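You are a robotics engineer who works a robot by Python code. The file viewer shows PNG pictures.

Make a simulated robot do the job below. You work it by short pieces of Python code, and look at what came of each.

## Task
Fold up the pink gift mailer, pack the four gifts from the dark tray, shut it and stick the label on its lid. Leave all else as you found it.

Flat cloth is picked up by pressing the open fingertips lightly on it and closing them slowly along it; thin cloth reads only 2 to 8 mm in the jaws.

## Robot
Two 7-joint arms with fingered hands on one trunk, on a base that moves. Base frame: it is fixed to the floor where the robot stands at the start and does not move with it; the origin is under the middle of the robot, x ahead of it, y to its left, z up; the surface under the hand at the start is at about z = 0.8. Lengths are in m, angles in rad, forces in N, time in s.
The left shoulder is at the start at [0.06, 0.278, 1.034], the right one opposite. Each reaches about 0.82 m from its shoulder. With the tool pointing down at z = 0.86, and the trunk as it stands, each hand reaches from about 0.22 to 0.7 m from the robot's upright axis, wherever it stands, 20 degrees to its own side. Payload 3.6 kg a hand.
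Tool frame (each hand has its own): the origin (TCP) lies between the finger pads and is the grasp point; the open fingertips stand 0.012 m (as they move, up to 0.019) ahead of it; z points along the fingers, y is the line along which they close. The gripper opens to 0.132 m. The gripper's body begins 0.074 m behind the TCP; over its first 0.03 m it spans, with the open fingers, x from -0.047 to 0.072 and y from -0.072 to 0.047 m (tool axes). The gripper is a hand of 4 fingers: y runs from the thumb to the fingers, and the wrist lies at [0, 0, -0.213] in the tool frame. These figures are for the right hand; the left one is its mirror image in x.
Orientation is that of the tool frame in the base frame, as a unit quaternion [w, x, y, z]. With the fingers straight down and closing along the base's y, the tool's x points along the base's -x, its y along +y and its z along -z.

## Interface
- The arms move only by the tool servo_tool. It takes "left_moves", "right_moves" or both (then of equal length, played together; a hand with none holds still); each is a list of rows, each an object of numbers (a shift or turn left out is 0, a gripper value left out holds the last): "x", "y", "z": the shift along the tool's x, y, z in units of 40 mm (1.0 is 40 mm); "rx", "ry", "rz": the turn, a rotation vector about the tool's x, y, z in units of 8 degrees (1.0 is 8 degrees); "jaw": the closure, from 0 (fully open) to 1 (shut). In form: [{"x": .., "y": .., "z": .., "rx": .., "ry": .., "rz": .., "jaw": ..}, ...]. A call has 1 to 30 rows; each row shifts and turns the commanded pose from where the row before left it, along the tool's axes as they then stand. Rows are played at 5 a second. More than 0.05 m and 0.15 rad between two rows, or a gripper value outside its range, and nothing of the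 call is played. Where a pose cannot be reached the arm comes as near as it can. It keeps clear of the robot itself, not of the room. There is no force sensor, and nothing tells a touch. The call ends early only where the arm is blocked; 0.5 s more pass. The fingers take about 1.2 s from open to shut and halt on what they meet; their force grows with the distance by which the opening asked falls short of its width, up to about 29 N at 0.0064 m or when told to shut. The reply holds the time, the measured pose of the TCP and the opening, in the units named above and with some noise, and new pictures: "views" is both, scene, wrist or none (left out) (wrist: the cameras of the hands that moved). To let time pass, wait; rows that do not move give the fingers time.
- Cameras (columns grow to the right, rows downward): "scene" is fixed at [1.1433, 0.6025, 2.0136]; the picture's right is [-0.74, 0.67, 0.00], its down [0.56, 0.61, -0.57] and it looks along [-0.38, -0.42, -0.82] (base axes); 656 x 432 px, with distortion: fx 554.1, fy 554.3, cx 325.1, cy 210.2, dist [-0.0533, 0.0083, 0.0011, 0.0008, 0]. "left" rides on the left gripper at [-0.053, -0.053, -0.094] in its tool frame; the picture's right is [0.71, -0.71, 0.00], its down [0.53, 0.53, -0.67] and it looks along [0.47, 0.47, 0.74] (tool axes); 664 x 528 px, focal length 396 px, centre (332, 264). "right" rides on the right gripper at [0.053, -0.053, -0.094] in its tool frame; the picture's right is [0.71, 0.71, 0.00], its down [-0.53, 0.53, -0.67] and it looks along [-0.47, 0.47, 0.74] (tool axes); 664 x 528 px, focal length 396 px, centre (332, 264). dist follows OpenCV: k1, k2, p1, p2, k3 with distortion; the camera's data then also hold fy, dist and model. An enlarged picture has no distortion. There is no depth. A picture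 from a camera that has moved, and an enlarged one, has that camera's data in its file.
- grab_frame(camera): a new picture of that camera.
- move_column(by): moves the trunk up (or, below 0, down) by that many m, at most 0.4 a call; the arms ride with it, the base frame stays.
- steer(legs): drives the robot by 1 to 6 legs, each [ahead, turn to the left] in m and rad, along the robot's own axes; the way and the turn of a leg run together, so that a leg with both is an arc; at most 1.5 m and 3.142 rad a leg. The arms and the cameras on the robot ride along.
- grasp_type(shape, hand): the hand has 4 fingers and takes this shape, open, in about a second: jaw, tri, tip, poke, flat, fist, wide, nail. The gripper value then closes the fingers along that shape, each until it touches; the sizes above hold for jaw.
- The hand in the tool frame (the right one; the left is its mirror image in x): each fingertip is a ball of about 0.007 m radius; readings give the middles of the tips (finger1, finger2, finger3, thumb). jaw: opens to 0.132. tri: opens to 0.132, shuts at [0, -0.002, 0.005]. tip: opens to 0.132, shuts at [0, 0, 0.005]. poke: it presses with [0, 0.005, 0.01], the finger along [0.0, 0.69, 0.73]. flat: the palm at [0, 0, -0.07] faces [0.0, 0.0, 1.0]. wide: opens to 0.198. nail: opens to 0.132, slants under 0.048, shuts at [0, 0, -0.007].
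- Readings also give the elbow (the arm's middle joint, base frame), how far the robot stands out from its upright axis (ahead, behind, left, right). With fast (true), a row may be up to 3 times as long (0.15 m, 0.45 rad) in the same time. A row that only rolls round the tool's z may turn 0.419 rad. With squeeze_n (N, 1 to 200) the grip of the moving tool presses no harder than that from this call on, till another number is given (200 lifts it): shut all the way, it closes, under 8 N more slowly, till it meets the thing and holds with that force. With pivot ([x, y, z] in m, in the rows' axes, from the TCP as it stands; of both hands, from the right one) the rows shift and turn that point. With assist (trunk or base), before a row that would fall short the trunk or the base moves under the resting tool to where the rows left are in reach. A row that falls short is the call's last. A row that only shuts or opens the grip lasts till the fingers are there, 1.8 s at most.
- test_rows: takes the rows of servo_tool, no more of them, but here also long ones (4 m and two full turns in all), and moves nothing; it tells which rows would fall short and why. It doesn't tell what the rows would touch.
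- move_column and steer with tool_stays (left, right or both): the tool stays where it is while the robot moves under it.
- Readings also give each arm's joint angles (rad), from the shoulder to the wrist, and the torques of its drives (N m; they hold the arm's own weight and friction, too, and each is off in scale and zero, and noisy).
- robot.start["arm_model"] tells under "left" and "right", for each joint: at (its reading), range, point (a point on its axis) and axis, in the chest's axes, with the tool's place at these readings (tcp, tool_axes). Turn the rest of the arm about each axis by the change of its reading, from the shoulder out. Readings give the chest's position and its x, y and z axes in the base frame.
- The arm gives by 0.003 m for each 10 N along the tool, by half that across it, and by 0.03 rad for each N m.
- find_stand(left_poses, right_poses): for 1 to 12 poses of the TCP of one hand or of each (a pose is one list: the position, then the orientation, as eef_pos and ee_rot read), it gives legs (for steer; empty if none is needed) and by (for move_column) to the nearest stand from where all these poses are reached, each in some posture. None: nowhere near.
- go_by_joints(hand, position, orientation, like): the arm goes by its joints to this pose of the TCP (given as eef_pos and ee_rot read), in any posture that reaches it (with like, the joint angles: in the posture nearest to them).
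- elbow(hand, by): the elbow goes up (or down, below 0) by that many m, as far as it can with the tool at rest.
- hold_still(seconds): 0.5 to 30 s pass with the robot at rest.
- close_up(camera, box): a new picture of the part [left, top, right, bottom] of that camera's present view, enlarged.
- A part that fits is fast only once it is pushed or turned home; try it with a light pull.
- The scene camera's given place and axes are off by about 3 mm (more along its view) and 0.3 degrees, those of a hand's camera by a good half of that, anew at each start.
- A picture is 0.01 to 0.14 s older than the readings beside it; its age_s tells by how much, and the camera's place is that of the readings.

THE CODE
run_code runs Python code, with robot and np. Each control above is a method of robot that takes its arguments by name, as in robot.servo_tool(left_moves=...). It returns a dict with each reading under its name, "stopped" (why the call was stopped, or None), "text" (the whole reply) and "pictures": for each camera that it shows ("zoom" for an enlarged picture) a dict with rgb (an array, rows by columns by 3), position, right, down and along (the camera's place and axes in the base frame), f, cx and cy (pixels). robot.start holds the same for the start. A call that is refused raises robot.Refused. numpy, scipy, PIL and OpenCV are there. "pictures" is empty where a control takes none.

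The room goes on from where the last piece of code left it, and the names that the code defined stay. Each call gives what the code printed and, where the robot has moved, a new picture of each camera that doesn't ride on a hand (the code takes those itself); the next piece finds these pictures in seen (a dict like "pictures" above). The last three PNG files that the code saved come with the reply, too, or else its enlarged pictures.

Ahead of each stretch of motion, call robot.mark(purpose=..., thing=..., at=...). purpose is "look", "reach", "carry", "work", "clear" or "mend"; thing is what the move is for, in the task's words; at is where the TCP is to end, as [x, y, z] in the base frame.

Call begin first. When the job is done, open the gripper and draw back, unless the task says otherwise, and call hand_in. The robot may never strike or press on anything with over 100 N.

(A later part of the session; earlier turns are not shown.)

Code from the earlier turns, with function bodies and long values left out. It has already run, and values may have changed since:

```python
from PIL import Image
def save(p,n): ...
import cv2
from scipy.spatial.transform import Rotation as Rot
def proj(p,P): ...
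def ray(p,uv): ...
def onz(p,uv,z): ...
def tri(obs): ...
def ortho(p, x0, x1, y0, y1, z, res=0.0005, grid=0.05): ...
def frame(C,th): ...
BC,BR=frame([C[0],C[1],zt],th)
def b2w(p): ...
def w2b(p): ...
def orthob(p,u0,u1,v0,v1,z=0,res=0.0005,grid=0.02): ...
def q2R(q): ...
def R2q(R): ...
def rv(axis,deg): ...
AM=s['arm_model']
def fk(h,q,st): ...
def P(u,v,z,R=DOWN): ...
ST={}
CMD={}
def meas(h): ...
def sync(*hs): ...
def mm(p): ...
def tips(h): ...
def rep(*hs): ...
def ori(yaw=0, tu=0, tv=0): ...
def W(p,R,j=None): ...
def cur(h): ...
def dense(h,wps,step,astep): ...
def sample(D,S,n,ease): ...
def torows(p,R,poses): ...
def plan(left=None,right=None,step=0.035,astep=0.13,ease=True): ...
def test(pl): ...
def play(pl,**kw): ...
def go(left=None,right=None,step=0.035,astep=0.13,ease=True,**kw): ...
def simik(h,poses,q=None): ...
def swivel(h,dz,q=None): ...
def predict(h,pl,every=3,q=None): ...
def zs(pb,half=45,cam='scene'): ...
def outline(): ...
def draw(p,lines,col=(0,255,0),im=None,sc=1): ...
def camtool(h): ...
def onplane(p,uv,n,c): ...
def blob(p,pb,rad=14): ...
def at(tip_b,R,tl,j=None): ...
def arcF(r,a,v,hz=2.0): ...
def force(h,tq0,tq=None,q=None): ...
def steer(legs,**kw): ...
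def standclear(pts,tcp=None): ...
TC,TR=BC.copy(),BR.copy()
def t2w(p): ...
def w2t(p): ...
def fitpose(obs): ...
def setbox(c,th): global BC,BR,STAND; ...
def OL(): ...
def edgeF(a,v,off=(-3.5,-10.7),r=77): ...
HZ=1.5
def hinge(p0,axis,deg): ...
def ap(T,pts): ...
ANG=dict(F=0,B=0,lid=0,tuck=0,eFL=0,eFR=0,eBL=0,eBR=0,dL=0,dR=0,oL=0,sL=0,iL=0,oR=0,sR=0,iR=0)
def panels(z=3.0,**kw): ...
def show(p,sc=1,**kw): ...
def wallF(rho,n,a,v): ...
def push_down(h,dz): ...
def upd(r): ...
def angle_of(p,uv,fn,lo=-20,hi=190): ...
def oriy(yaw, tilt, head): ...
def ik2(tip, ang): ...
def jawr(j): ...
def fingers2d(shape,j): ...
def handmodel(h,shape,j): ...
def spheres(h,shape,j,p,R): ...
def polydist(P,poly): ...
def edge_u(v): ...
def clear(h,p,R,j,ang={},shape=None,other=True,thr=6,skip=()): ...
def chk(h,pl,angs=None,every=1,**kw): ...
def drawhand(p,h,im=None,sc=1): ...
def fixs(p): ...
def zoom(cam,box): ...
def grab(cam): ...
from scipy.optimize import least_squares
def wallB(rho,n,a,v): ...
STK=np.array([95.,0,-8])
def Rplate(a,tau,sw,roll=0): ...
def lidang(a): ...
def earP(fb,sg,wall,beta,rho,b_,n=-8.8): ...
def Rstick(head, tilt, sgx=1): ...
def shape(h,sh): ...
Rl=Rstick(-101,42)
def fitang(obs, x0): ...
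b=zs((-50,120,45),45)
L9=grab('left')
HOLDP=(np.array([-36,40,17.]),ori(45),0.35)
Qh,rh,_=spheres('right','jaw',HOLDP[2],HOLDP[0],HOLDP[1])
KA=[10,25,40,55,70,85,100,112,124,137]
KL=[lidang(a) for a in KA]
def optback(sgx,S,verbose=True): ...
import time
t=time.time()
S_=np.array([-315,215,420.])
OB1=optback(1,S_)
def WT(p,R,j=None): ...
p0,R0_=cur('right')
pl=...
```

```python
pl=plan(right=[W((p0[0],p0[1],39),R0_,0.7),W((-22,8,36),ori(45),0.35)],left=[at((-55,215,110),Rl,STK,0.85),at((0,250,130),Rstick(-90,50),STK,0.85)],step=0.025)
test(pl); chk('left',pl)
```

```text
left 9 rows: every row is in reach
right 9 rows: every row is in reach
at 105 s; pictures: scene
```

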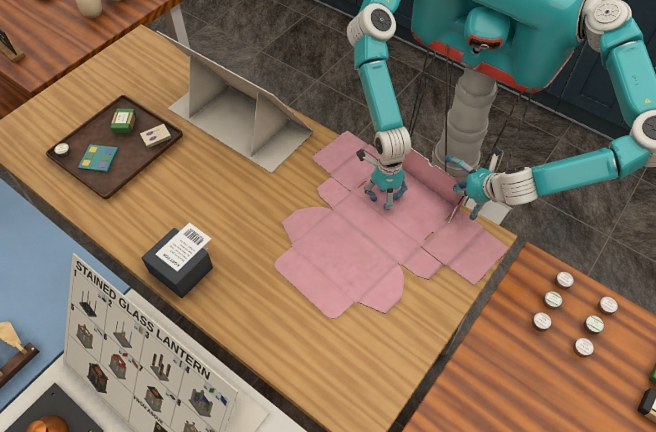

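```python
play(pl); sync(); rep()
pl=plan(right=[W((-36,8,21),ori(47),0.35),WT((-193,-1,21),ori(44),0.35),WT((-214,-10,21),ori(47),0.35)],step=0.008); test(pl); play(pl); rep('right')
Zs=zs((20,0,0),140); save(Zs,'a.png')
R9=grab('right');L9=grab('left');Image.fromarray(np.hstack([L9['rgb'],R9['rgb']])).save('c.png')
```

```text
t 107.4 stopped None
left [  0.9 184.6 197.6] z [-0.   -0.77 -0.64] y [ 1. -0. -0.] gap 0.0195  err [0. 0. 0.] rot 0.0 elbow [-276.  418.  375.]
   q [1.101, 1.089, -1.121, 1.365, -0.78, 1.223, -3.007] tq [11.94, 8.84, 6.72, 0.6, 0.47, -0.09, 0.04]
   tips [[1.3, 130.2, 278.2], [15.9, 180.4, 193.8], [1.0, 247.5, 131.0], [-15.2, 181.0, 194.6]]
right [-26.9   7.3  21.6] z [ 0.   -0.01 -1.  ] y [-0.71  0.7  -0.01] gap 0.0854  err [0. 0. 0.] rot 0.0 elbow [-122. -227.  375.]
   q [1.593, -0.014, -1.892, 0.935, 1.881, -1.04, -1.049] tq [10.99, 3.6, 4.67, -0.83, -0.13, 0.1, 0.06]
   tips [[-61.3, -27.7, 17.3], [-62.0, 41.2, 15.8], [8.0, 42.1, 16.5], [8.4, -27.3, 17.6]]
right 9 rows: every row is in reach
t 109.7 stopped None
right [-73.4 -10.7  20.5] z [-0.  0. -1.] y [-0.8   0.59  0.  ] gap 0.086  err [ 1.9  3.2 -0.5] rot 0.6 elbow [-106. -246.  401.]
   q [1.658, 0.08, -1.941, 1.271, 1.808, -0.923, -0.953] tq [10.78, 4.93, 5.68, -0.98, 0.01, -0.06, 0.04]
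   tips [[-102.6, -50.2, 16.0], [-113.9, 19.0, 15.7], [-43.8, 28.7, 15.6], [-33.6, -39.9, 15.9]]
at 110 s; pictures: scene, a.png, c.png
```

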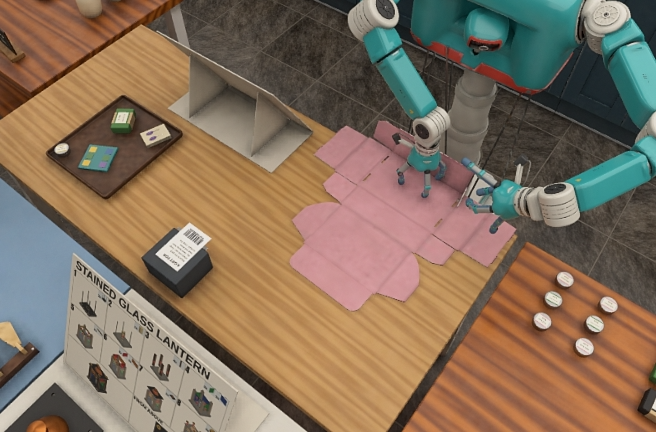

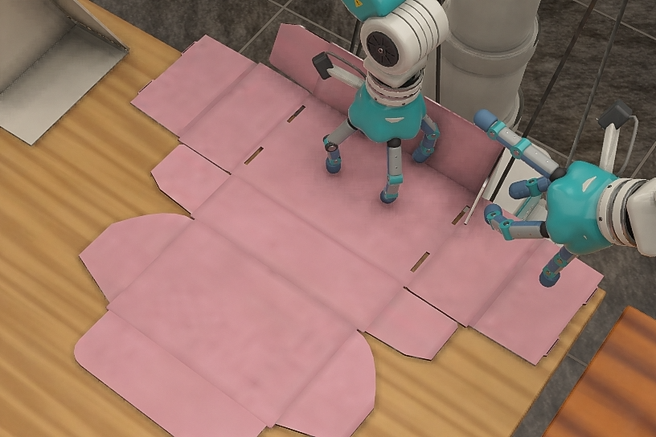

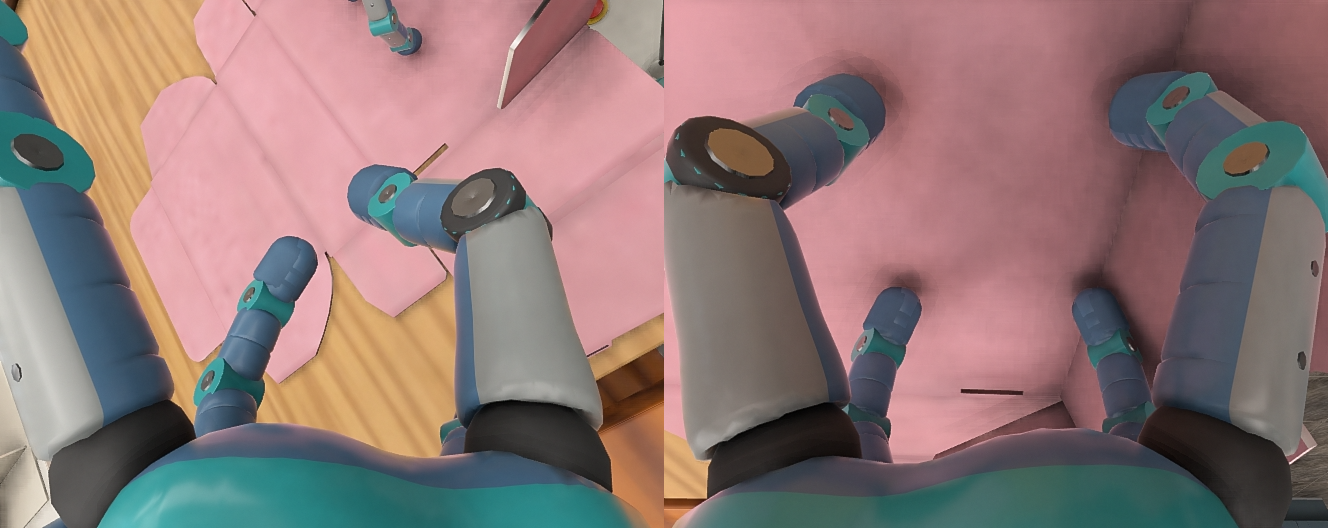

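```python
c,th_=fitpose([(Zs,(296,114.5),(-42.5,-117.7,3)),(Zs,(254,155.5),(42.5,-117.7,3)),(Zs,(420,262),(42.5,117.7,3)),(Zs,(193,219),(160,-114,3)),(Zs,(359,330),(160,114,3))])
setbox(c,th_)
def slotpix(p,pb,wid=6):
    g=p['rgb'].astype(float); m=((g[...,2]-g[...,1])<-7)|(g.sum(2)<200)
    yy,xx=np.mgrid[:m.shape[0],:m.shape[1]]
    poly=proj(p,b2w((np.array(pb)+[[-22,-wid,0],[22,-wid,0],[22,wid,0],[-22,wid,0]])/1000)); mk=np.zeros(m.shape,np.uint8); cv2.fillPoly(mk,[poly.round().astype(np.int32)],1)
    m&=mk>0; return (xx[m].mean(),yy[m].mean())
def refit(slots):
    obs=[]
    for su,sv in slots:
        pb=(42.5*su,117.7*sv,3); z=zs(pb,55); obs.append((z,slotpix(z,pb),pb))
    c,th_=fitpose(obs); setbox(c,th_)
refit([(-1,-1),(1,-1),(1,1)])
Image.fromarray(show(Zs,2)).save('a.png'); Image.fromarray(np.hstack([show(L9),show(R9)])).save('c.png')
print([edge_u(v) for v in(-288,0,288)]); rep()
```

```text
pose [0.3665 0.0937] 7.79 table [-176.   -11.9   -1. ] res [[-1.2, -1.1], [0.7, 0.2], [-0.2, 0.3], [-0.3, 1.6], [0.9, -1.0]]
pose [0.3671 0.0938] 7.75 table [-175.4  -11.9   -1. ] res [[-0.6, -0.3], [0.5, 0.0], [0.0, 0.3]]
[np.float64(-31.636472632493486), np.float64(-43.997202432667244), np.float64(-56.35793223284101)]
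t 109.7 stopped None
left [ 55.3 191.9 197.2] z [-0.07 -0.76 -0.64] y [ 1.  -0.1 -0. ] gap 0.0195  err [-0.3  0.5 -0.4] rot 0.0 elbow [-202.  451.  374.]
   q [1.1, 1.091, -1.121, 1.367, -0.778, 1.223, -3.009] tq [11.59, 7.72, 6.54, 0.35, 0.5, -0.03, -0.01]
   tips [[50.7, 137.7, 277.8], [69.8, 186.4, 193.4], [61.2, 254.6, 130.6], [38.9, 189.9, 194.2]]
right [-36.4   3.7  20.5] z [-0.  0. -1.] y [-0.75  0.67  0.  ] gap 0.086  err [ 2.2  3.  -0.5] rot 0.6 elbow [ -91. -228.  401.]
   q [1.658, 0.08, -1.941, 1.271, 1.808, -0.923, -0.953] tq [10.78, 4.93, 5.68, -0.98, 0.01, -0.06, 0.04]
   tips [[-69.1, -32.9, 16.0], [-74.0, 37.1, 15.7], [-3.3, 40.2, 15.6], [0.5, -29.0, 15.9]]
at 110 s; pictures: a.png, c.png
```

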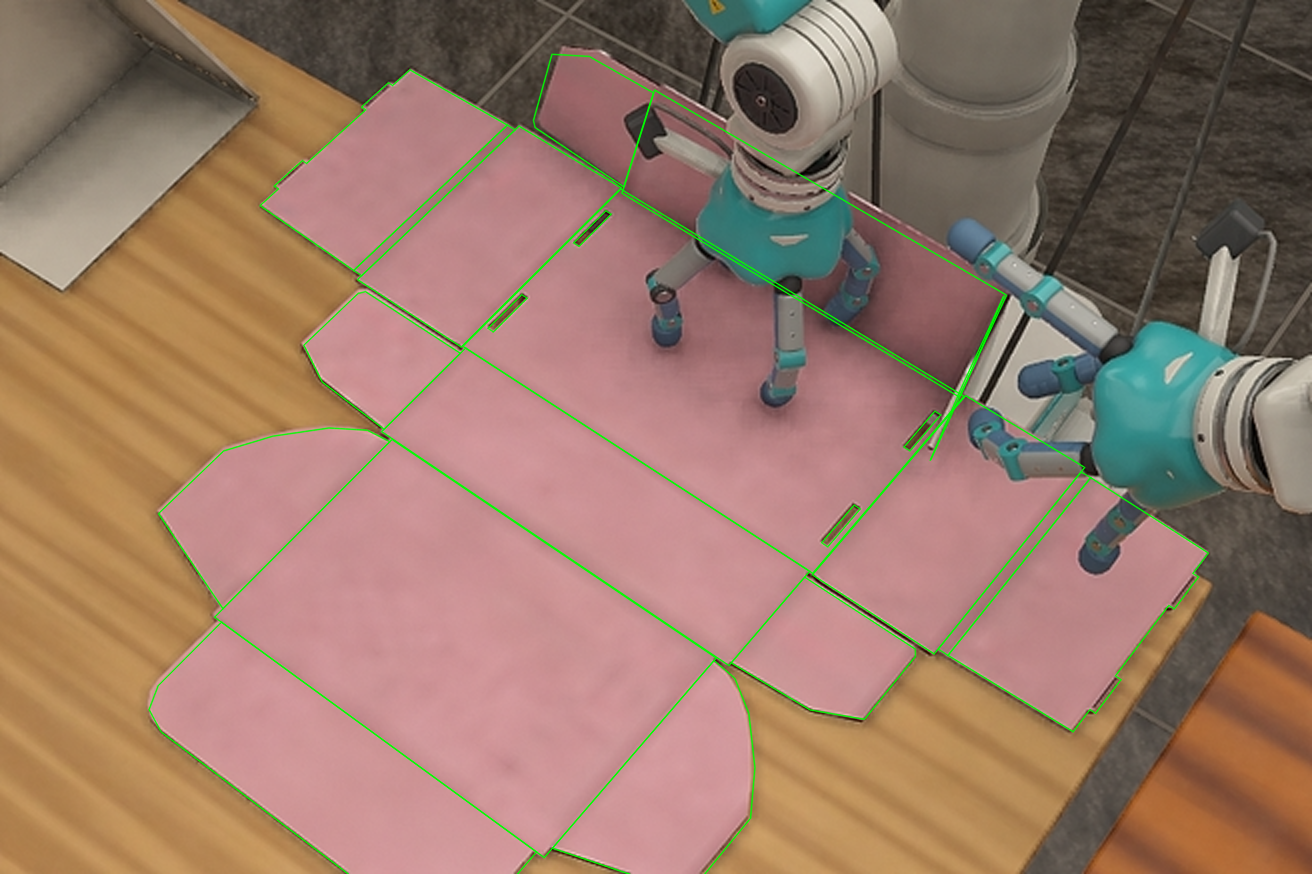

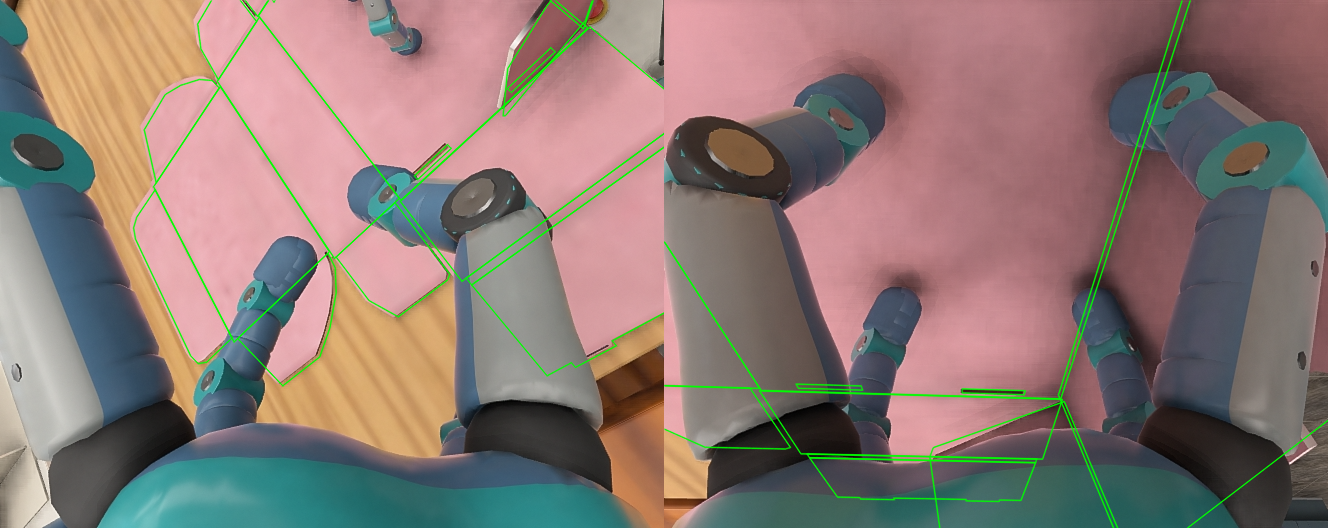

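```python
def fakeST(adv=0,dz=0):
    st=dict(ST); h_=ST['robot x, y, heading'][2]; st['chest position']=list(np.array(ST['chest position'])+[adv*np.cos(h_),adv*np.sin(h_),dz]); return st
def ik(h,p1,R1_,q,st,iters=40,center=0.05):
    q=np.array(q,float); lim=np.array(AM[h]['range']); mid=lim.mean(1); half=(lim[:,1]-lim[:,0])/2
    for it in range(iters):
        p,R,pts,ax=fk(h,q,st); e=np.r_[p1-p,Rot.from_matrix(R1_@R.T).as_rotvec()*0.3]
        J=np.vstack([np.cross(ax,p-pts).T,ax.T*0.3]); Jp=J.T@np.linalg.inv(J@J.T+1e-4*np.eye(6))
        g=-((q-mid)/half)**7*center*(it<iters-5)
        dq=Jp@e+(np.eye(7)-Jp@J)@g; dq*=min(1,0.4/max(np.abs(dq).max(),1e-9))
        q=np.clip(q+dq,lim[:,0],lim[:,1])
    p,R,pts,ax=fk(h,q,st)
    return q,np.linalg.norm(p1-p)*1000+np.degrees(np.linalg.norm(Rot.from_matrix(R1_@R.T).as_rotvec())),pts
def trace(h,poses,st=None,q=None,center=0.05):
    st=st or ST; q=ST[h+'_joint angles'] if q is None else q
    for p,R in poses:
        q,e,pts=ik(h,b2w(np.array(p)/1000),BR@R,q,st,center=center); print(np.round(p),'q',q.round(2),'err %.0f'%e,'elbow',mm(pts[3]).round())
    return q
st=fakeST(0.09); print(mm(fk('left',ST['left_joint angles'],st)[2][1]))
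trace('left',[(o[0],o[1]) for o in OB1],st)
HOLDP=(np.array([-36,4,17.]),ori(45),0.35); Qh,rh,_=spheres('right','jaw',HOLDP[2],HOLDP[0],HOLDP[1])
OB2=optback(-1,np.array([-315,205,420.]))
q=np.array(ST['left_joint angles']); q[6]+=np.pi
trace('left',[(o[0],o[1]) for o in OB2],st,q);
```

```text
[-319.9  223.4  409.3]
[ 86. 118.  80.] q [ 0.42  0.05  0.42  0.99 -1.52  1.88 -3.  ] err 54 elbow [-184.  248.  124.]
[ 91. 121. 101.] q [ 0.49  0.08  0.41  0.98 -1.54  1.95 -3.  ] err 46 elbow [-164.  254.  136.]
[ 73. 128. 108.] q [ 0.5   0.09  0.42  0.96 -1.51  2.01 -3.  ] err 62 elbow [-162.  256.  138.]
[ 53. 135. 110.] q [ 0.56  0.18  0.25  0.86 -1.44  2.01 -3.  ] err 97 elbow [-144.  276.  153.]
[ 33. 142. 106.] q [ 0.63  0.25  0.08  0.73 -1.39  2.01 -3.  ] err 134 elbow [-124.  288.  172.]
[ 14. 149.  98.] q [ 0.64  0.29 -0.05  0.78 -1.39  2.01 -3.  ] err 154 elbow [-123.  298.  175.]
[ -2. 157.  88.] q [ 0.62  0.34 -0.16  0.88 -1.4   2.01 -3.  ] err 163 elbow [-129.  310.  174.]
[-12. 166.  78.] q [ 0.62  0.39 -0.28  0.94 -1.42  2.01 -3.  ] err 168 elbow [-129.  321.  178.]
[-19. 173.  67.] q [ 0.62  0.43 -0.37  1.   -1.44  2.01 -3.  ] err 168 elbow [-131.  330.  181.]
[-27. 177.  55.] q [ 0.61  0.45 -0.43  1.03 -1.45  2.01 -3.  ] err 167 elbow [-134.  337.  181.]
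10 tip [143. 113.   4.] rho 63 ear 39 z [ 0.07 -0.98  0.21] stickdir [ 0.35 -0.89 -0.29] wrist [ 79. 327.  40.] 561 [2.4 0.  0.  0.  2.3 0.  0.  0.2 0.  0.4]
25 tip [142. 113.  21.] rho 66 ear 38 z [-0.03 -0.99  0.17] stickdir [ 0.23 -0.91 -0.35] wrist [105. 331.  70.] 561 [3.  0.  0.  0.  3.  0.  0.  0.3 0.  0.5]
40 tip [135. 113.  37.] rho 66 ear 32 z [-0.13 -0.97  0.19] stickdir [ 0.23 -0.94 -0.27] wrist [104. 335.  70.] 561 [2.2 0.  0.  0.  2.2 0.  0.  0.  0.  0.6]
55 tip [124. 113.  51.] rho 66 ear 19 z [-0.32 -0.94  0.08] stickdir [ 0.14 -0.95 -0.27] wrist [121. 335.  92.] 561 [1.3 0.  0.  0.  1.4 0.  0.  0.  0.  0.4]
70 tip [110. 111.  60.] rho 65 ear 8 z [-0.48 -0.88 -0.02] stickdir [ 0.04 -0.96 -0.29] wrist [134. 330. 110.] 560 [0.2 0.  0.  0.  0.2 0.  0.  0.  0.  0. ]
85 tip [ 93. 108.  66.] rho 66 ear 3 z [-0.57 -0.81 -0.15] stickdir [-0.03 -0.95 -0.33] wrist [136. 320. 131.] 547 [0. 0. 0. 0. 0. 0. 0. 0. 0. 0.]
100 tip [ 76. 107.  68.] rho 66 ear 1 z [-0.63 -0.72 -0.29] stickdir [-0.09 -0.92 -0.38] wrist [132. 310. 151.] 532 [0. 0. 0. 0. 0. 0. 0. 0. 0. 0.]
112 tip [ 62. 107.  66.] rho 66 ear 0 z [-0.67 -0.63 -0.4 ] stickdir [-0.15 -0.9  -0.42] wrist [130. 299. 163.] 523 [0. 0. 0. 0. 0. 0. 0. 0. 0. 0.]
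124 tip [ 49. 107.  61.] rho 66 ear 0 z [-0.69 -0.55 -0.47] stickdir [-0.2  -0.87 -0.45] wrist [127. 290. 168.] 516 [0. 0. 0. 0. 0. 0. 0. 0. 0. 0.]
137 tip [ 37. 107.  53.] rho 66 ear 0 z [-0.7  -0.51 -0.5 ] stickdir [-0.23 -0.86 -0.46] wrist [122. 285. 162.] 514 [0. 0. 0. 0. 0. 0. 0. 0. 0. 0.]
[ 93. 119.  85.] q [ 0.49  0.59 -0.72  1.01 -0.39  1.35 -1.04] err 0 elbow [-173.  375.  174.]
[ 99. 121. 106.] q [ 0.58  0.63 -0.78  1.   -0.38  1.4  -0.9 ] err 0 elbow [-152.  381.  194.]
[ 76. 127. 110.] q [ 0.58  0.63 -0.78  1.   -0.4   1.52 -1.1 ] err 0 elbow [-153.  383.  194.]
[ 52. 134. 109.] q [ 0.65  0.67 -0.85  1.   -0.49  1.63 -1.29] err 0 elbow [-138.  387.  212.]
[ 32. 143. 106.] q [ 0.73  0.7  -0.96  1.   -0.54  1.72 -1.46] err 0 elbow [-122.  390.  230.]
[ 14. 149.  99.] q [ 0.79  0.76 -1.06  1.1  -0.61  1.7  -1.62] err 0 elbow [-116.  401.  250.]
[ -2. 157.  89.] q [ 0.84  0.82 -1.16  1.2  -0.68  1.65 -1.75] err 0 elbow [-112.  412.  269.]
[-12. 165.  79.] q [ 0.9   0.85 -1.24  1.26 -0.75  1.62 -1.86] err 0 elbow [-105.  415.  284.]
[-19. 172.  67.] q [ 0.94  0.87 -1.31  1.3  -0.81  1.59 -1.95] err 0 elbow [-101.  416.  294.]
[-27. 177.  56.] q [ 0.95  0.87 -1.36  1.32 -0.84  1.58 -2.03] err 0 elbow [-99. 416. 297.]
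at 110 s; pictures: none, as the robot has not moved
```

```python
TINS=np.array([mm(t2w((u,v,12))) for u,v in[(-45,445),(-113,440),(-181,440),(-50,550),(-118,540),(-186,540)]])
KA=[22,35,48,60,72,85,100,112,124,137]; KL=[lidang(a) for a in KA]; print(KL)
def optback(S,init,rho0,sweeps=6):
    sgx=-1; stk=np.array([95.*sgx,0,-8]); flip=np.diag([-1.,-1,1])
    Sm,T=handmodel('left','tip',0.85); isst=np.char.startswith(T,'f0')
    PN=[panels(z=1.5,B=a,lid=l) for a,l in zip(KA,KL)]
    def pose(i,x):
        R=Rot.from_rotvec(x[:3]).as_matrix()@init[i]; tp=wallB(rho0[i]+x[3]*20,-8.8-x[5]*10,KA[i],102+x[4]*20); return tp-R@stk,R,tp
    def cost(i,x):
        p,R,tp=pose(i,x); P=Sm[:,:3]@R.T+p; r=Sm[:,3]; res=[]; dm=1e9
        for k in('B','lid','tuck','dL','eBL','eFL','F'):
            d=polydist(P,PN[i][k])-r-1.5; m=np.where(isst,0 if k in('B','lid') else 2.5,8.); res.append(np.sqrt((np.maximum(m-d,0)**2).sum()+1e-9))
            if k in('B','lid'): dm=min(dm,d[isst].min())
        zlo=P[:,2]-r; res.append(np.sqrt((np.maximum(np.where(isst,3,28)-zlo,0)**2).sum()+1e-9))
        d=(np.linalg.norm(P[:,None]-Qh[None],axis=-1)-rh).min(1)-r; res.append(np.sqrt((np.maximum(20-d,0)**2).sum()+1e-9))
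        w=p-213*R[:,2]; res.append(0.4*max(np.linalg.norm(w-S)-565,0)); res.append(0.3*dm)
        rho=rho0[i]+x[3]*20
        res+= [x[3]*1.5+(max(rho-70,0)*2 if KA[i]>95 else 0)+max(rho-95,0),x[4]*2+max(x[4]-0.4,0)*40,x[5]*0.5+min(x[5],0)*20]
        return np.array(res)
    X=np.zeros((len(KA),6)); X[:5,5]=0.7
    for sweep in range(sweeps):
        for i in (range(len(KA)) if sweep%2 else range(len(KA)-1,-1,-1)):
            def f(x):
                _,R,tp=pose(i,x); sm=[]
                for k in(i-1,i+1):
                    if 0<=k<len(KA): sm+=list(Rot.from_matrix(R@pose(k,X[k])[1].T).as_rotvec()*8)+[(rho0[i]+x[3]*20-rho0[k]-X[k,3]*20)*0.15]+list((x[4:]-X[k,4:])*1)
                return np.r_[cost(i,x),sm]
            X[i]=least_squares(f,X[i],max_nfev=20).x
    out=[]
    for i in range(len(KA)):
        p,R,tp=pose(i,X[i]); out.append((p,R,tp,X[i].copy()))
        print(KA[i],'tip',tp.round(),'rho %.0f n %.0f'%(rho0[i]+X[i,3]*20,-8.8-X[i,5]*10),'z',R[:,2].round(2),'stick',(R@[0.56*sgx,0,0.83]).round(2),'wrist',(p-213*R[:,2]).round(),'%.0f'%np.linalg.norm(p-213*R[:,2]-S),cost(i,X[i])[:11].round(1))
    return out
def Rfrom(stick,cen):
    # stick direction and the side on which the hand's middle lies (left hand, finger1)
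    s_=np.array(stick,float); s_/=np.linalg.norm(s_); c=np.array(cen,float); c-=s_*(c@s_); c/=np.linalg.norm(c)
    z=s_*0.829+c*0.559; x=-s_*0.559+c*0.829; return np.stack([x,np.cross(z,x),z],1)
init=[Rfrom((0,-.85,-.5),(-.5,0,1)),Rfrom((0,-.85,-.5),(-.6,0,1)),Rfrom((0,-.87,-.48),(-.8,0,.8)),Rfrom((0,-.9,-.45),(-1,0,.6)),Rfrom((0,-.9,-.42),(-1,0,.4))]+[o[1] for o in OB2[5:]]
OB3=optback(np.array([-315,223,409.]),init,[88,88,87,85,80,73,67,66,66,66])
q=np.array(ST['left_joint angles']); q[6]+=np.pi
trace('left',[(o[0],o[1]) for o in OB3],fakeST(0.09),q);
```

```text
[np.float64(0.0), np.float64(0.0), np.float64(0.0), np.float64(0.0), np.float64(0.0), np.float64(0.0), np.float64(0.0), np.float64(-13.0), np.float64(-30.0), np.float64(-48.0)]
22 tip [164. 108.  14.] rho 83 n -20 z [-0.17 -0.98 -0.01] stick [ 0.19 -0.87 -0.45] wrist [142. 319.  91.] 566 [0.  0.  0.  0.5 0.4 0.  0.  0.  0.  0.2 1.5]
35 tip [156. 109.  35.] rho 82 n -17 z [-0.19 -0.98  0.09] stick [ 0.21 -0.92 -0.34] wrist [134. 328.  86.] 563 [0.  0.  0.  0.4 0.2 0.  0.  0.  0.  0.  1.3]
48 tip [144. 109.  50.] rho 80 n -15 z [-0.24 -0.96  0.14] stick [ 0.18 -0.95 -0.26] wrist [129. 332.  86.] 560 [0.  0.  0.  0.3 0.1 0.  0.  0.1 0.  0.  1. ]
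60 tip [129. 104.  62.] rho 77 n -13 z [-0.37 -0.92  0.13] stick [ 0.09 -0.97 -0.22] wrist [138. 328.  91.] 563 [0.  0.  0.  0.2 0.  0.  0.  0.  0.  0.  0.6]
72 tip [113. 101.  69.] rho 75 n -12 z [-0.48 -0.88  0.05] stick [ 0.03 -0.97 -0.23] wrist [139. 323. 105.] 556 [0.  0.  0.  0.1 0.1 0.  0.  0.  0.  0.  0.6]
85 tip [ 95. 101.  73.] rho 73 n -10 z [-0.56 -0.83 -0.04] stick [-0.03 -0.97 -0.24] wrist [135. 319. 116.] 545 [0.  0.  0.  0.  0.1 0.  0.  0.  0.  0.  0.3]
100 tip [ 76. 103.  72.] rho 70 n -9 z [-0.59 -0.8  -0.13] stick [-0.05 -0.97 -0.25] wrist [122. 318. 122.] 531 [ 0.  0.  0.  0.  0.  0.  0.  0.  0.  0. -0.]
112 tip [ 62. 103.  68.] rho 68 n -9 z [-0.64 -0.74 -0.2 ] stick [-0.1  -0.96 -0.28] wrist [119. 313. 128.] 525 [ 0.  0.  0.  0.  0.  0.  0.  0.  0.  0. -0.]
124 tip [ 49. 102.  62.] rho 67 n -9 z [-0.67 -0.7  -0.25] stick [-0.14 -0.94 -0.3 ] wrist [115. 308. 129.] 520 [0. 0. 0. 0. 0. 0. 0. 0. 0. 0. 0.]
137 tip [ 36. 103.  54.] rho 67 n -9 z [-0.68 -0.69 -0.24] stick [-0.15 -0.94 -0.3 ] wrist [106. 308. 119.] 518 [ 0.  0.  0.  0.  0.  0.  0.  0.  0.  0. -0.]
[105. 109.  89.] q [ 0.72  0.59 -0.87  0.86 -0.52  1.49 -1.05] err 0 elbow [-116.  362.  214.]
[ 93. 120. 105.] q [ 0.69  0.61 -0.85  0.89 -0.45  1.55 -1.13] err 0 elbow [-125.  369.  210.]
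[ 78. 127. 116.] q [ 0.68  0.63 -0.86  0.91 -0.41  1.61 -1.2 ] err 0 elbow [-128.  375.  211.]
[ 58. 132. 119.] q [ 0.73  0.63 -0.93  0.88 -0.41  1.73 -1.33] err 0 elbow [-118.  372.  220.]
[ 37. 136. 116.] q [ 0.76  0.68 -1.02  0.95 -0.45  1.75 -1.48] err 0 elbow [-114.  381.  232.]
[ 17. 142. 108.] q [ 0.79  0.73 -1.1   1.04 -0.49  1.73 -1.63] err 0 elbow [-113.  393.  245.]
[ -5. 149.  96.] q [ 0.8   0.8  -1.16  1.15 -0.54  1.67 -1.77] err 0 elbow [-119.  409.  255.]
[-17. 155.  86.] q [ 0.83  0.82 -1.23  1.19 -0.58  1.66 -1.86] err 0 elbow [-116.  413.  265.]
[-27. 158.  77.] q [ 0.86  0.84 -1.29  1.23 -0.61  1.63 -1.91] err 0 elbow [-113.  415.  272.]
[-39. 161.  68.] q [ 0.85  0.85 -1.33  1.24 -0.6   1.62 -1.95] err 0 elbow [-115.  417.  271.]
at 110 s; pictures: none, as the robot has not moved
```

```python
hd=np.array([np.cos(ST['robot x, y, heading'][2]),np.sin(ST['robot x, y, heading'][2]),0])
pl=plan(right=[(CMD['right'][0]-hd*0.09,CMD['right'][1],None),(CMD['right'][0]-hd*0.09+[0,0,-0.003],BR@ori(45,11,0).copy(),None)]); test(pl)
pl=plan(right=[(CMD['right'][0]-hd*0.09,CMD['right'][1],None),(CMD['right'][0]-hd*0.09+[0,0,-0.003],BR@ori(45,-11,0).copy(),None)]); test(pl)
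sync('right'); TQR0=ST['right_joint torques']
robot.mark(purpose='work',thing='hold down the floor of the pink gift mailer',at=list(b2w([-0.035,0.004,0.016])))
go(right=[W((-35,4,13),ori(45),0.35)],step=0.006); rep('right'); print(force('right',TQR0))
```

```text
right 7 rows: every row is in reach
right 7 rows: every row is in reach
t 110.6 stopped None
right [-34.    2.7  17.2] z [-0.  0. -1.] y [-0.71  0.7   0.  ] gap 0.0865  err [ 1.  -1.3  4.2] rot 0.5 elbow [ -93. -226.  402.]
   q [1.651, 0.061, -1.963, 1.234, 1.831, -0.913, -0.929] tq [8.76, 4.0, 3.4, -0.44, -0.06, 0.21, 0.12]
   tips [[-68.7, -32.8, 11.8], [-70.0, 37.8, 12.3], [0.8, 37.6, 12.2], [1.3, -31.8, 12.7]]
[ 0.9  0.6 -8.1]
at 111 s; pictures: scene
```

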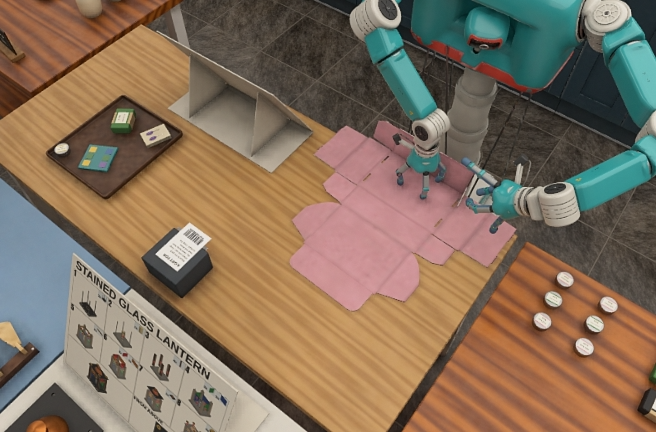

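```python
robot.mark(purpose='reach',thing='back wall of the pink gift mailer',at=list(b2w(OB3[0][0]/1000)))
steer([[0.09,0]],tool_stays='right'); sync('left'); rep(); print(force('right',TQR0),w2t(np.r_[ST['robot x, y, heading'][:2],0]))
STK1=np.array([-95.,0,-8])
R_e=OB3[0][1]; sd=R_e@[-0.56,0,0.83]; tip_e=OB3[0][2]
pre=tip_e-sd*105
def jpath(h,target,q0=None,n=10,qseed=None):
    q0=np.array(ST[h+'_joint angles'] if q0 is None else q0)
    q1,e,_=ik(h,target[0],target[1],q0 if qseed is None else qseed,ST,iters=60); print('ik',q1.round(2),e)
    pf,Rf,_,_=fk(h,q0,ST); dp=CMD[h][0]-pf; out=[]
    for t in np.linspace(0,1,n+1)[1:-1]:
        p,R,_,_=fk(h,q0+(q1-q0)*t,ST); out.append((p+dp*(1-t),R,None))
    return out+[target]
q=np.array([0.72,0.7,-0.9,1.0,-0.5,1.5,-1.05])
wp=jpath('left',at(pre,R_e,STK1,0.85),qseed=q)
pl=plan(left=wp,astep=0.145); test(pl); chk('left',pl,thr=20); print([mm(p).round().tolist() for p,R,j in pl['left'][::4]])
```

```text
t 113.6 stopped None
left [144.9 194.4 198.4] z [-0.07 -0.76 -0.64] y [ 1.  -0.1 -0. ] gap 0.0195  err [0. 0. 0.] rot 0.0 elbow [-110.  454.  373.]
   q [1.096, 1.091, -1.121, 1.368, -0.78, 1.22, -3.011] tq [11.7, 7.73, 6.41, 0.34, 0.53, -0.03, 0.01]
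   tips [[140.4, 140.2, 279.0], [159.5, 188.9, 194.6], [150.8, 257.1, 131.8], [128.6, 192.4, 195.4]]
right [-33.2   3.2  16.9] z [-0.  0. -1.] y [-0.71  0.7   0.  ] gap 0.0857  err [ 1.8 -0.8  3.9] rot 0.5 elbow [  -8. -205.  429.]
   q [1.765, 0.038, -2.012, 1.574, 1.689, -0.794, -0.529] tq [7.78, 4.34, 3.57, -1.49, -0.37, 0.3, 0.02]
   tips [[-67.5, -31.4, 12.1], [-68.5, 37.9, 12.1], [1.7, 38.1, 12.0], [2.2, -31.3, 12.3]]
[  2.1   2.1 -12.2] [-524.2  -61.7 -799.5]
ik [ 0.68  0.85 -0.89  1.03 -0.39  1.57 -1.02] 5.211306832205305e-12
left 20 rows: every row is in reach
[[143.0, 194.0, 196.0], [130.0, 191.0, 180.0], [117.0, 190.0, 166.0], [104.0, 192.0, 154.0], [91.0, 197.0, 142.0]]
at 114 s; pictures: scene
```

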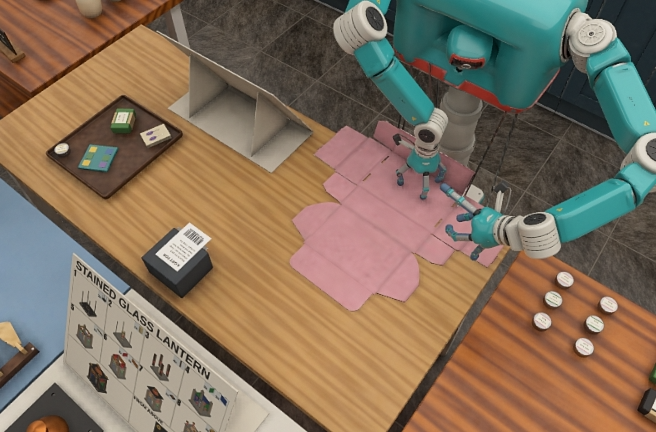

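```python
HOLD0=cur('right')
def seesaw(phi,dz=0):
    Rk=rv([0.043,-1,0],phi); c0=np.array([-44,0,0.]); return W(c0+Rk@(HOLD0[0]+[0,0,dz]-c0),Rk@HOLD0[1],0.35)
pl=plan(left=wp,right=[seesaw(0),seesaw(5),seesaw(10)],astep=0.145); test(pl); play(pl); rep(); print(force('right',TQR0),ST['left_fingertips'])
Zs=zs((130,100,20),80); save(Zs,'a.png')
L9=grab('left');save(L9,'c.png')
```

```text
left 20 rows: every row is in reach
right 20 rows: every row is in reach
t 118.1 stopped None
left [ 86.5 201.  135.1] z [-0.18 -0.98 -0.01] y [-0.78  0.15 -0.61] gap 0.0195  err [ 1.6 -0.2 -1. ] rot 0.3 elbow [-115.  433.  301.]
   q [0.904, 0.929, -1.419, 1.014, 0.002, 1.529, -1.26] tq [10.8, 8.74, 5.13, -0.13, 0.55, 0.31, -0.13]
   tips [[145.9, 200.7, 58.1], [73.6, 197.7, 126.2], [32.6, 216.0, 207.7], [98.2, 194.0, 144.9]]
right [-36.3   4.2  19.8] z [ 0.16  0.01 -0.99] y [-0.71  0.7  -0.11] gap 0.0866  err [1.1 0.3 5.4] rot 1.1 elbow [ -10. -202.  428.]
   q [1.745, 0.016, -1.988, 1.665, 1.374, -0.89, -0.236] tq [7.92, 4.36, 4.02, 0.16, -0.08, 0.13, 0.06]
   tips [[-69.3, -30.5, 9.4], [-70.8, 39.2, 9.3], [-1.2, 39.9, 20.5], [-0.5, -30.1, 20.8]]
[-0.1  0.2 -8.5] [[-0.0967, 0.0006, -0.0099], [0.0003, 0.015, 0.0056], [0.0915, -0.0001, -0.0056], [0.0, -0.0161, 0.0047]]
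at 118 s; pictures: scene, a.png, c.png
```

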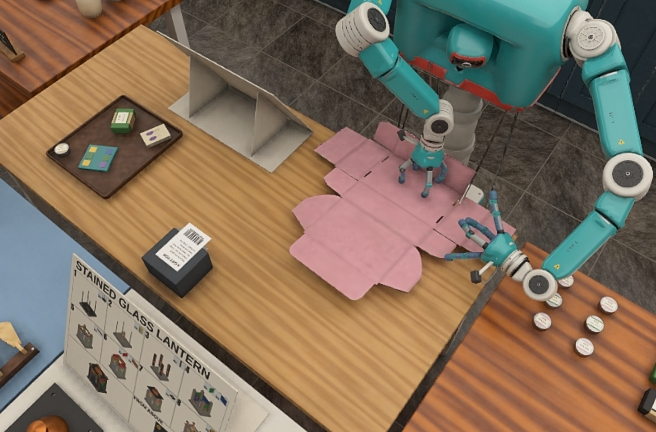

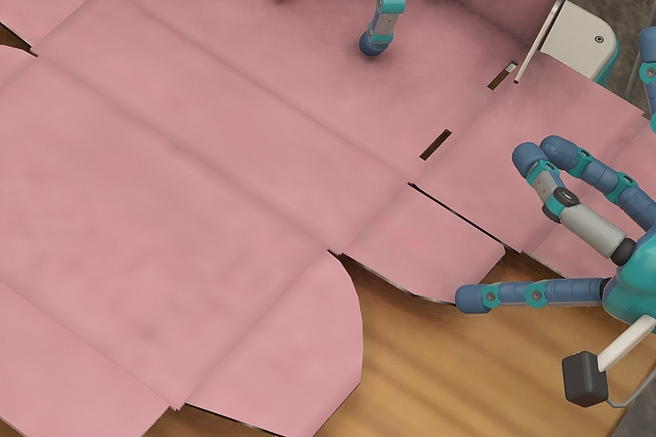

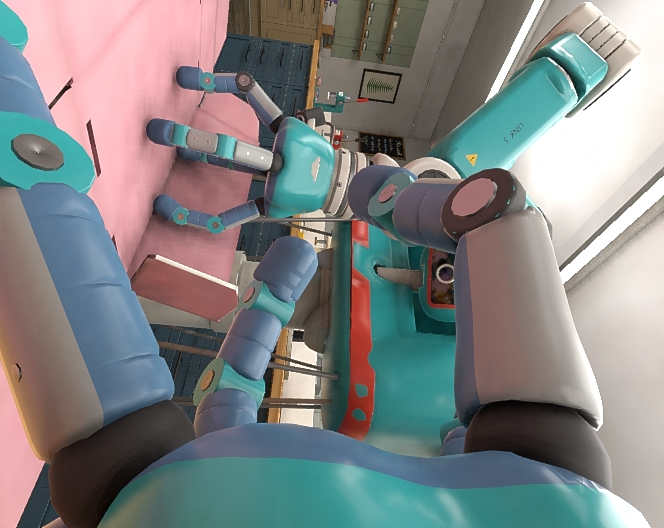

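```python
def Gs(phi,du=0): 
    T=hinge((-44,0,0),(0.043,-1,0),phi); T[0,3]+=du; return T
def ptB(x,q,lid=False):
    T=Gs(x[0],0)@hinge((79,0,HZ),(0,-1,0),x[1])
    if lid: T=T@hinge((158,0,HZ),(0,-1,0),x[2])
    return ap(T,[q])[0]
x,res=fitang([(Zs,(409,183),lambda x:ap(Gs(x[0]),[(81,122,3)])[0]),(Zs,(435.5,145),lambda x:ap(Gs(x[0]),[(42.5,117.7,3)])[0]),(Zs,(328,250),lambda x:ptB(x,(159,114,3))),(Zs,(37,56),lambda x:ptB(x,(159,-114,3))),(Zs,(177,409),lambda x:ptB(x,(313,113,3),1)),(Zs,(361,380),lambda x:ptB(x,(226,182,3),1)),(Zs,(416,295),lambda x:ptB(x,(152.2,170,3)))],[10,0,0]); print(x,res)
print(ptB(x,(159,114,0)),ptB(x,(152,170,0)),ptB(x,(175,146,0),1),ptB(x,(200,167,0),1))
_panels=panels
def panels(z=3.0,G=None,**kw):
    o=_panels(z,**kw); return o if G is None else {k:ap(G,v) for k,v in o.items()}
A_=dict(G=Gs(x[0]),B=x[1],lid=x[2])
STK1=np.array([-96.,0,-9])
for dz in(0,-3):
  for du in (0,3,6):
    print(du,dz,[ (s_,clear('left',tip_e+[du,0,dz]-sd*s_-R_e@STK1,R_e,0.85,A_,thr=3)) for s_ in(60,40,20,0)])
```

```text
[ 9.2 -2.  -0.4] [ 0.2 -0.3 -0.3  0.5  1.8 -0.4  0.5  0.1  2.7  0.   1.9  2.3 -2.9 -1. ]
[156.67657821 113.90443944  30.43764214] [149.70072657 169.90529445  29.94598058] [172.53709482 145.89950663  32.54133554] [197.35007649 166.8924078   35.64198727]
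0 0 [(60, {'eBL:f0T': 1.3}), (40, {'eBL:f0d': -4.1, 'eBL:f0m': -0.7, 'eBL:f0T': -4.9, 'dL:f0T': 2.8}), (20, {'B:f0d': 2.3, 'B:f0T': 1.1, 'eBL:f0d': -2.5, 'eBL:f0m': -4.2, 'eBL:f0p': -1.7, 'eBL:f0T': 1.5, 'dL:f0d': -1.9, 'dL:f0m': 0.9, 'dL:f0T': 0.0}), (0, {'B:f0m': 2.6, 'eBL:f0m': 1.8, 'eBL:f0p': -1.8, 'dL:f0m': 0.2})]
3 0 [(60, {'eBL:f0T': 2.0}), (40, {'eBL:f0d': -1.7, 'eBL:f0m': 0.5, 'eBL:f0T': -2.0, 'dL:f0T': 0.3}), (20, {'B:f0T': 2.7, 'eBL:f0d': 0.2, 'eBL:f0m': -1.2, 'eBL:f0p': 0.9, 'dL:f0d': -3.1, 'dL:f0m': -1.4, 'dL:f0T': 0.3}), (0, {'eBL:f0p': 0.8, 'dL:f0m': -0.2, 'dL:f0p': 1.3})]
6 0 [(60, {}), (40, {'eBL:f0d': 1.0, 'eBL:f0m': 2.4, 'eBL:f0T': 1.0, 'dL:f0d': 1.8, 'dL:f0T': -2.1}), (20, {'eBL:f0m': 1.8, 'dL:f0d': -3.9, 'dL:f0m': -3.6, 'dL:f0T': 0.7}), (0, {'dL:f0m': -0.7, 'dL:f0p': -0.6})]
0 -3 [(60, {'eBL:f0d': 0.6, 'eBL:f0T': -1.7}), (40, {'eBL:f0d': -5.6, 'eBL:f0m': -3.6, 'eBL:f0T': -4.5}), (20, {'eBL:f0d': -0.5, 'eBL:f0m': -3.1, 'eBL:f0p': -3.0, 'dL:f0d': 0.7, 'dL:f0m': 2.0}), (0, {'eBL:f0p': -3.0})]
3 -3 [(60, {'eBL:f0d': 1.2, 'eBL:f0T': -0.7}), (40, {'eBL:f0d': -2.6, 'eBL:f0m': -1.9, 'eBL:f0T': -1.8, 'dL:f0T': 1.0}), (20, {'eBL:f0d': 1.7, 'eBL:f0m': -0.3, 'eBL:f0p': -0.1, 'dL:f0d': -0.5, 'dL:f0m': 0.0}), (0, {'eBL:f0p': -0.2, 'dL:f0m': 2.6})]
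6 -3 [(60, {'eBL:f0d': 2.6, 'eBL:f0T': 1.1}), (40, {'eBL:f0d': 0.3, 'eBL:f0m': 0.5, 'eBL:f0T': 1.2, 'dL:f0d': 1.8, 'dL:f0T': -1.1}), (20, {'eBL:f0m': 2.4, 'eBL:f0p': 2.9, 'dL:f0d': -1.0, 'dL:f0m': -1.7}), (0, {'eBL:f0p': 2.4, 'dL:f0m': 2.2, 'dL:f0p': 1.7})]
at 118 s; pictures: none, as the robot has not moved
```

```python
def minclear(tp,R,A,j=0.85,stk=None,h='left'):
    c=clear(h,np.array(tp,float)-R@(STK1 if stk is None else stk),R,j,A,thr=30,other=False); return min(c.values()) if c else 30
for v_ in (185,170,155,140,125,110):
    best=max((minclear((u_,v_,z_),R_e,A_),u_,z_) for u_ in range(162,182,2) for z_ in (12,15,18)); print(v_,best)
print([minclear((174,185,z_),R_e,A_) for z_ in(55,45,35,25,15)])
print([round(float((np.linalg.norm(spheres('left','tip',0.85,np.array(t_)-R_e@STK1,R_e)[0][:,None]-TINS[None],axis=-1)-spheres('left','tip',0.85,np.zeros(3),R_e)[1][:,None]).min()-26)) for t_ in[(174,185,15),(172,170,13)]])
```

```text
185 (11.5, 180, 18)
170 (11.5, 180, 18)
155 (8.7, 170, 18)
140 (6.7, 168, 15)
125 (4.5, 168, 12)
110 (1.6, 168, 12)
[25.7, 21.3, 19.0, 18.5, 8.5]
[25, 33]
at 118 s; pictures: none, as the robot has not moved
```

```python
sync('left')
pl=plan(left=[at(t_,R_e,STK1,0.85) for t_ in[(172,188,42),(175,178,20),(171,155,17),(168,138,14),(168,122,12.5),(167.5,108,12.5)]],step=0.014); test(pl); play(pl); rep('left')
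Zs=zs((150,130,20),55); save(Zs,'a.png')
```

```text
left 12 rows: every row is in reach
t 120.8 stopped None
left [108.1 110.4  90. ] z [-0.17 -0.99 -0.01] y [-0.78  0.14 -0.61] gap 0.0195  err [-0.   1.6  1.6] rot 0.4 elbow [-86. 368. 260.]
   q [0.902, 0.667, -1.398, 0.843, -0.042, 1.431, -1.272] tq [11.69, 4.92, 3.98, 1.6, 0.43, 0.39, 0.05]
   tips [[169.6, 111.3, 12.9], [95.3, 107.0, 81.0], [53.8, 124.7, 162.5], [119.8, 103.5, 99.8]]
at 121 s; pictures: scene, a.png
```

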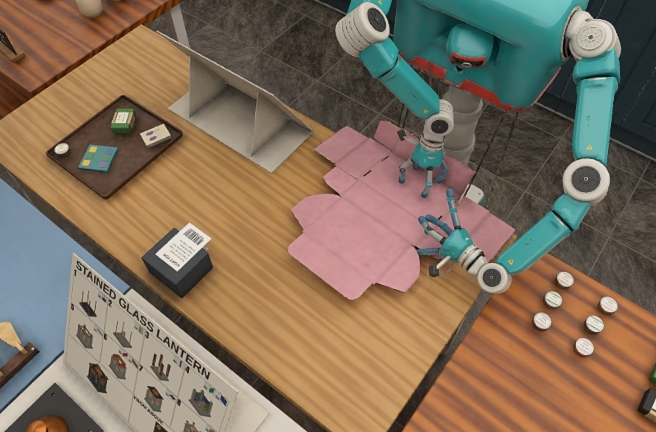

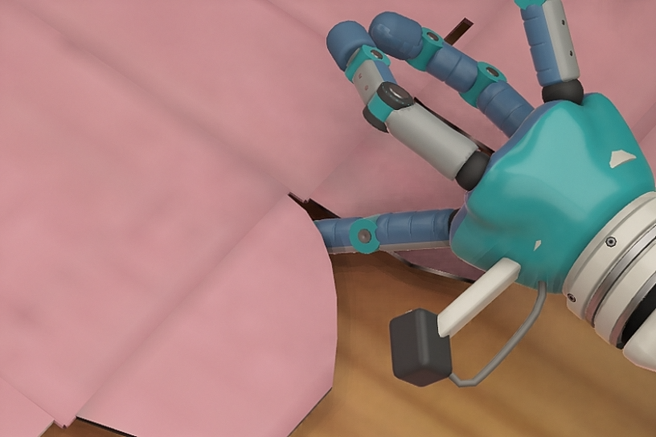

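```python
def ob(i,dn=0,dv=0):
    p,R,tp,_=OB3[i]; a=np.radians(KA[i]); return at(tp+np.array([-np.sin(a),0,np.cos(a)])*dn+[0,dv,0],R,STK1,0.85)
robot.mark(purpose='work',thing='fold up the back wall of the pink gift mailer',at=list(ob(9)[0]))
pl=plan(left=[at((166,107,13),R_e,STK1,0.85)],right=[seesaw(4,-1),seesaw(-1,-8)],astep=0.05); play(pl); print(force('right',TQR0))
pl=plan(left=[ob(0,2,-2),ob(1,3,-3),ob(2,3,-3),ob(3,4,-2)],step=0.014,astep=0.1); test(pl); play(pl); rep(); print(force('right',TQR0),ST['left_fingertips'][0])
Zs=zs((120,40,80),120); Image.fromarray(show(Zs,2,B=58)).save('a.png')
```

```text
[  1.    1.7 -23.4]
left 8 rows: every row is in reach
t 124.6 stopped None
left [ 55.4 131.7 120.9] z [-0.36 -0.93  0.12] y [-0.58  0.12 -0.8 ] gap 0.0195  err [ 1.6  2.2 -0.8] rot 1.4 elbow [-98. 386. 265.]
   q [0.866, 0.731, -1.358, 0.951, -0.08, 1.632, -1.531] tq [10.09, 4.69, 2.87, 3.43, 0.07, 1.04, 0.23]
   tips [[135.2, 108.8, 60.2], [44.4, 128.5, 109.7], [-9.2, 169.5, 173.9], [63.1, 125.4, 134.4]]
right [-34.3   5.6  17.3] z [-0.01  0.01 -1.  ] y [-0.72  0.7   0.01] gap 0.0858  err [ 0.7  1.6 12.5] rot 1.0 elbow [  -0. -227.  410.]
   q [1.656, 0.073, -1.929, 1.559, 1.59, -0.894, -0.541] tq [5.77, 2.39, -0.21, -1.09, -0.26, 0.2, 0.04]
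   tips [[-69.0, -30.4, 13.3], [-70.1, 40.5, 12.8], [0.1, 41.1, 12.6], [1.2, -28.7, 12.2]]
[  1.3   1.4 -22.8] [-0.1019, -0.0008, -0.0145]
at 125 s; pictures: scene, a.png
```

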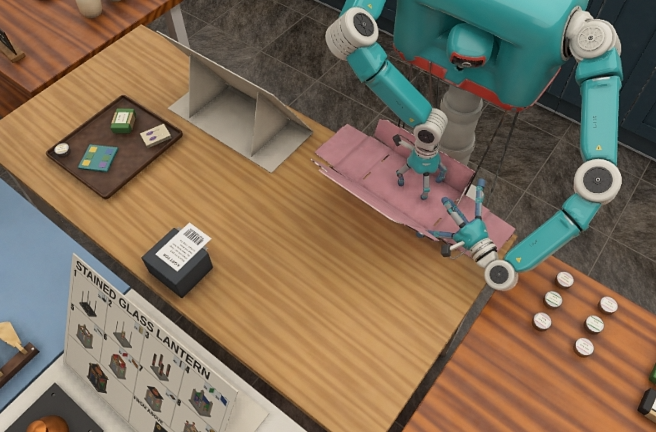

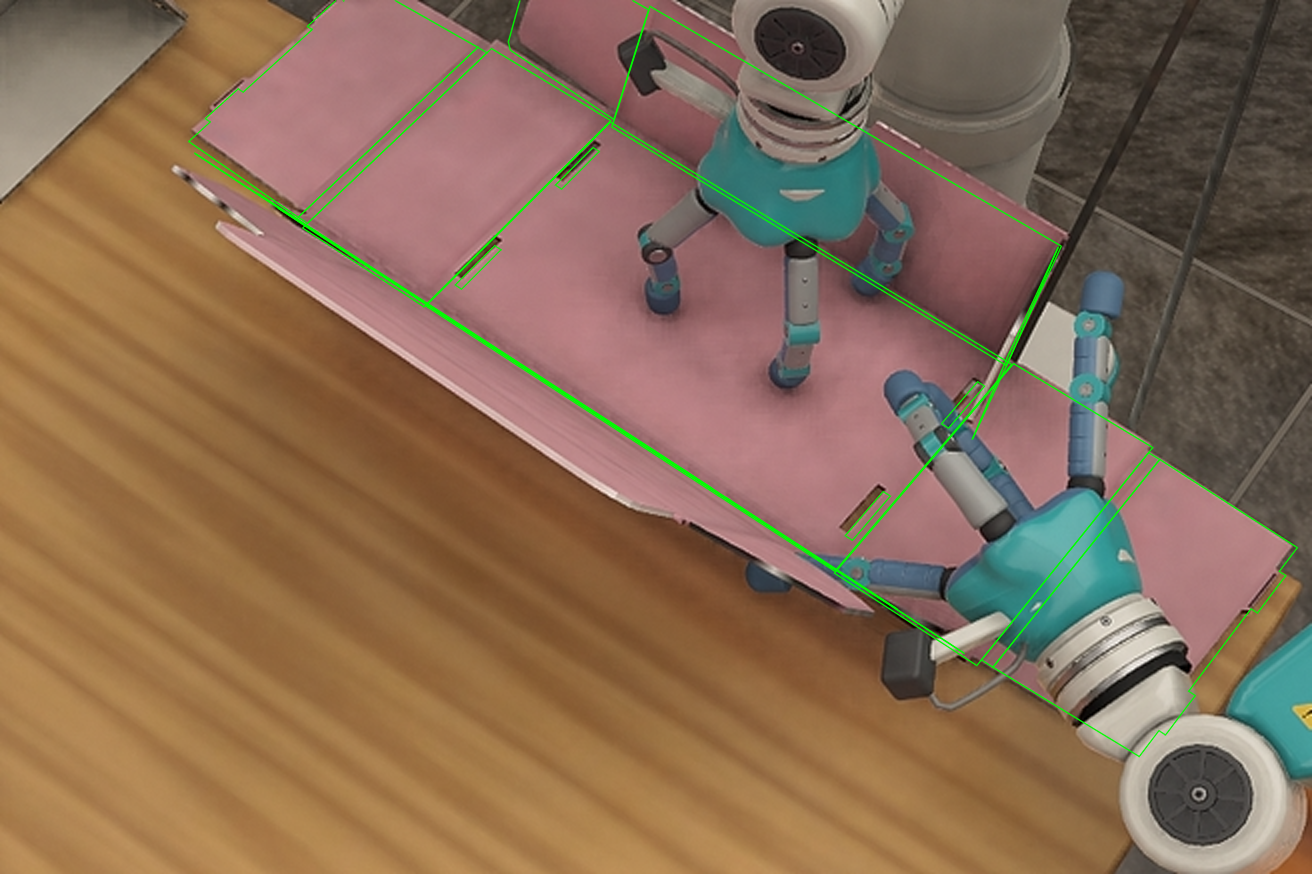

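```python
STK1=np.array([-102.5,0,-15.])
pl=plan(left=[ob(4,3,-2),ob(5,3,-2),ob(6,3,-2)],right=[seesaw(-2.2,-11)],step=0.014,astep=0.1); test(pl); play(pl); rep(); print(force('right',TQR0),ST['left_fingertips'][0])
Zs=zs((70,40,130),120); Image.fromarray(show(Zs,2,B=97)).save('a.png')
L9=grab('left');R9=grab('right');Image.fromarray(np.hstack([show(L9,B=97),show(R9,B=97)])).save('c.png')
```

```text
left 8 rows: every row is in reach
right 8 rows: every row is in reach
t 126.7 stopped None
left [-16.5 145.6  96.9] z [-0.58 -0.8  -0.13] y [-0.13  0.25 -0.96] gap 0.0195  err [1.2 0.3 0.8] rot 0.9 elbow [-107.  420.  288.]
   q [0.887, 0.862, -1.398, 1.234, -0.38, 1.557, -1.885] tq [8.63, 6.83, 2.31, 1.63, -0.05, 1.03, 0.16]
   tips [[73.5, 103.5, 74.0], [-22.0, 145.1, 81.9], [-86.7, 199.5, 120.8], [-17.1, 137.8, 111.7]]
right [-34.    5.8  17.6] z [-0.01  0.01 -1.  ] y [-0.71  0.7   0.02] gap 0.0853  err [ 0.9  1.8 16. ] rot 1.7 elbow [  -2. -223.  407.]
   q [1.653, 0.075, -1.923, 1.55, 1.597, -0.897, -0.552] tq [3.94, 2.38, -4.25, -1.21, -0.6, 0.69, 0.05]
   tips [[-67.4, -29.2, 12.0], [-69.8, 40.9, 13.3], [0.4, 41.2, 12.9], [1.3, -28.5, 12.4]]
[  3.7   2.8 -35.6] [-0.1008, -0.0005, -0.0155]
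at 127 s; pictures: scene, a.png, c.png
```

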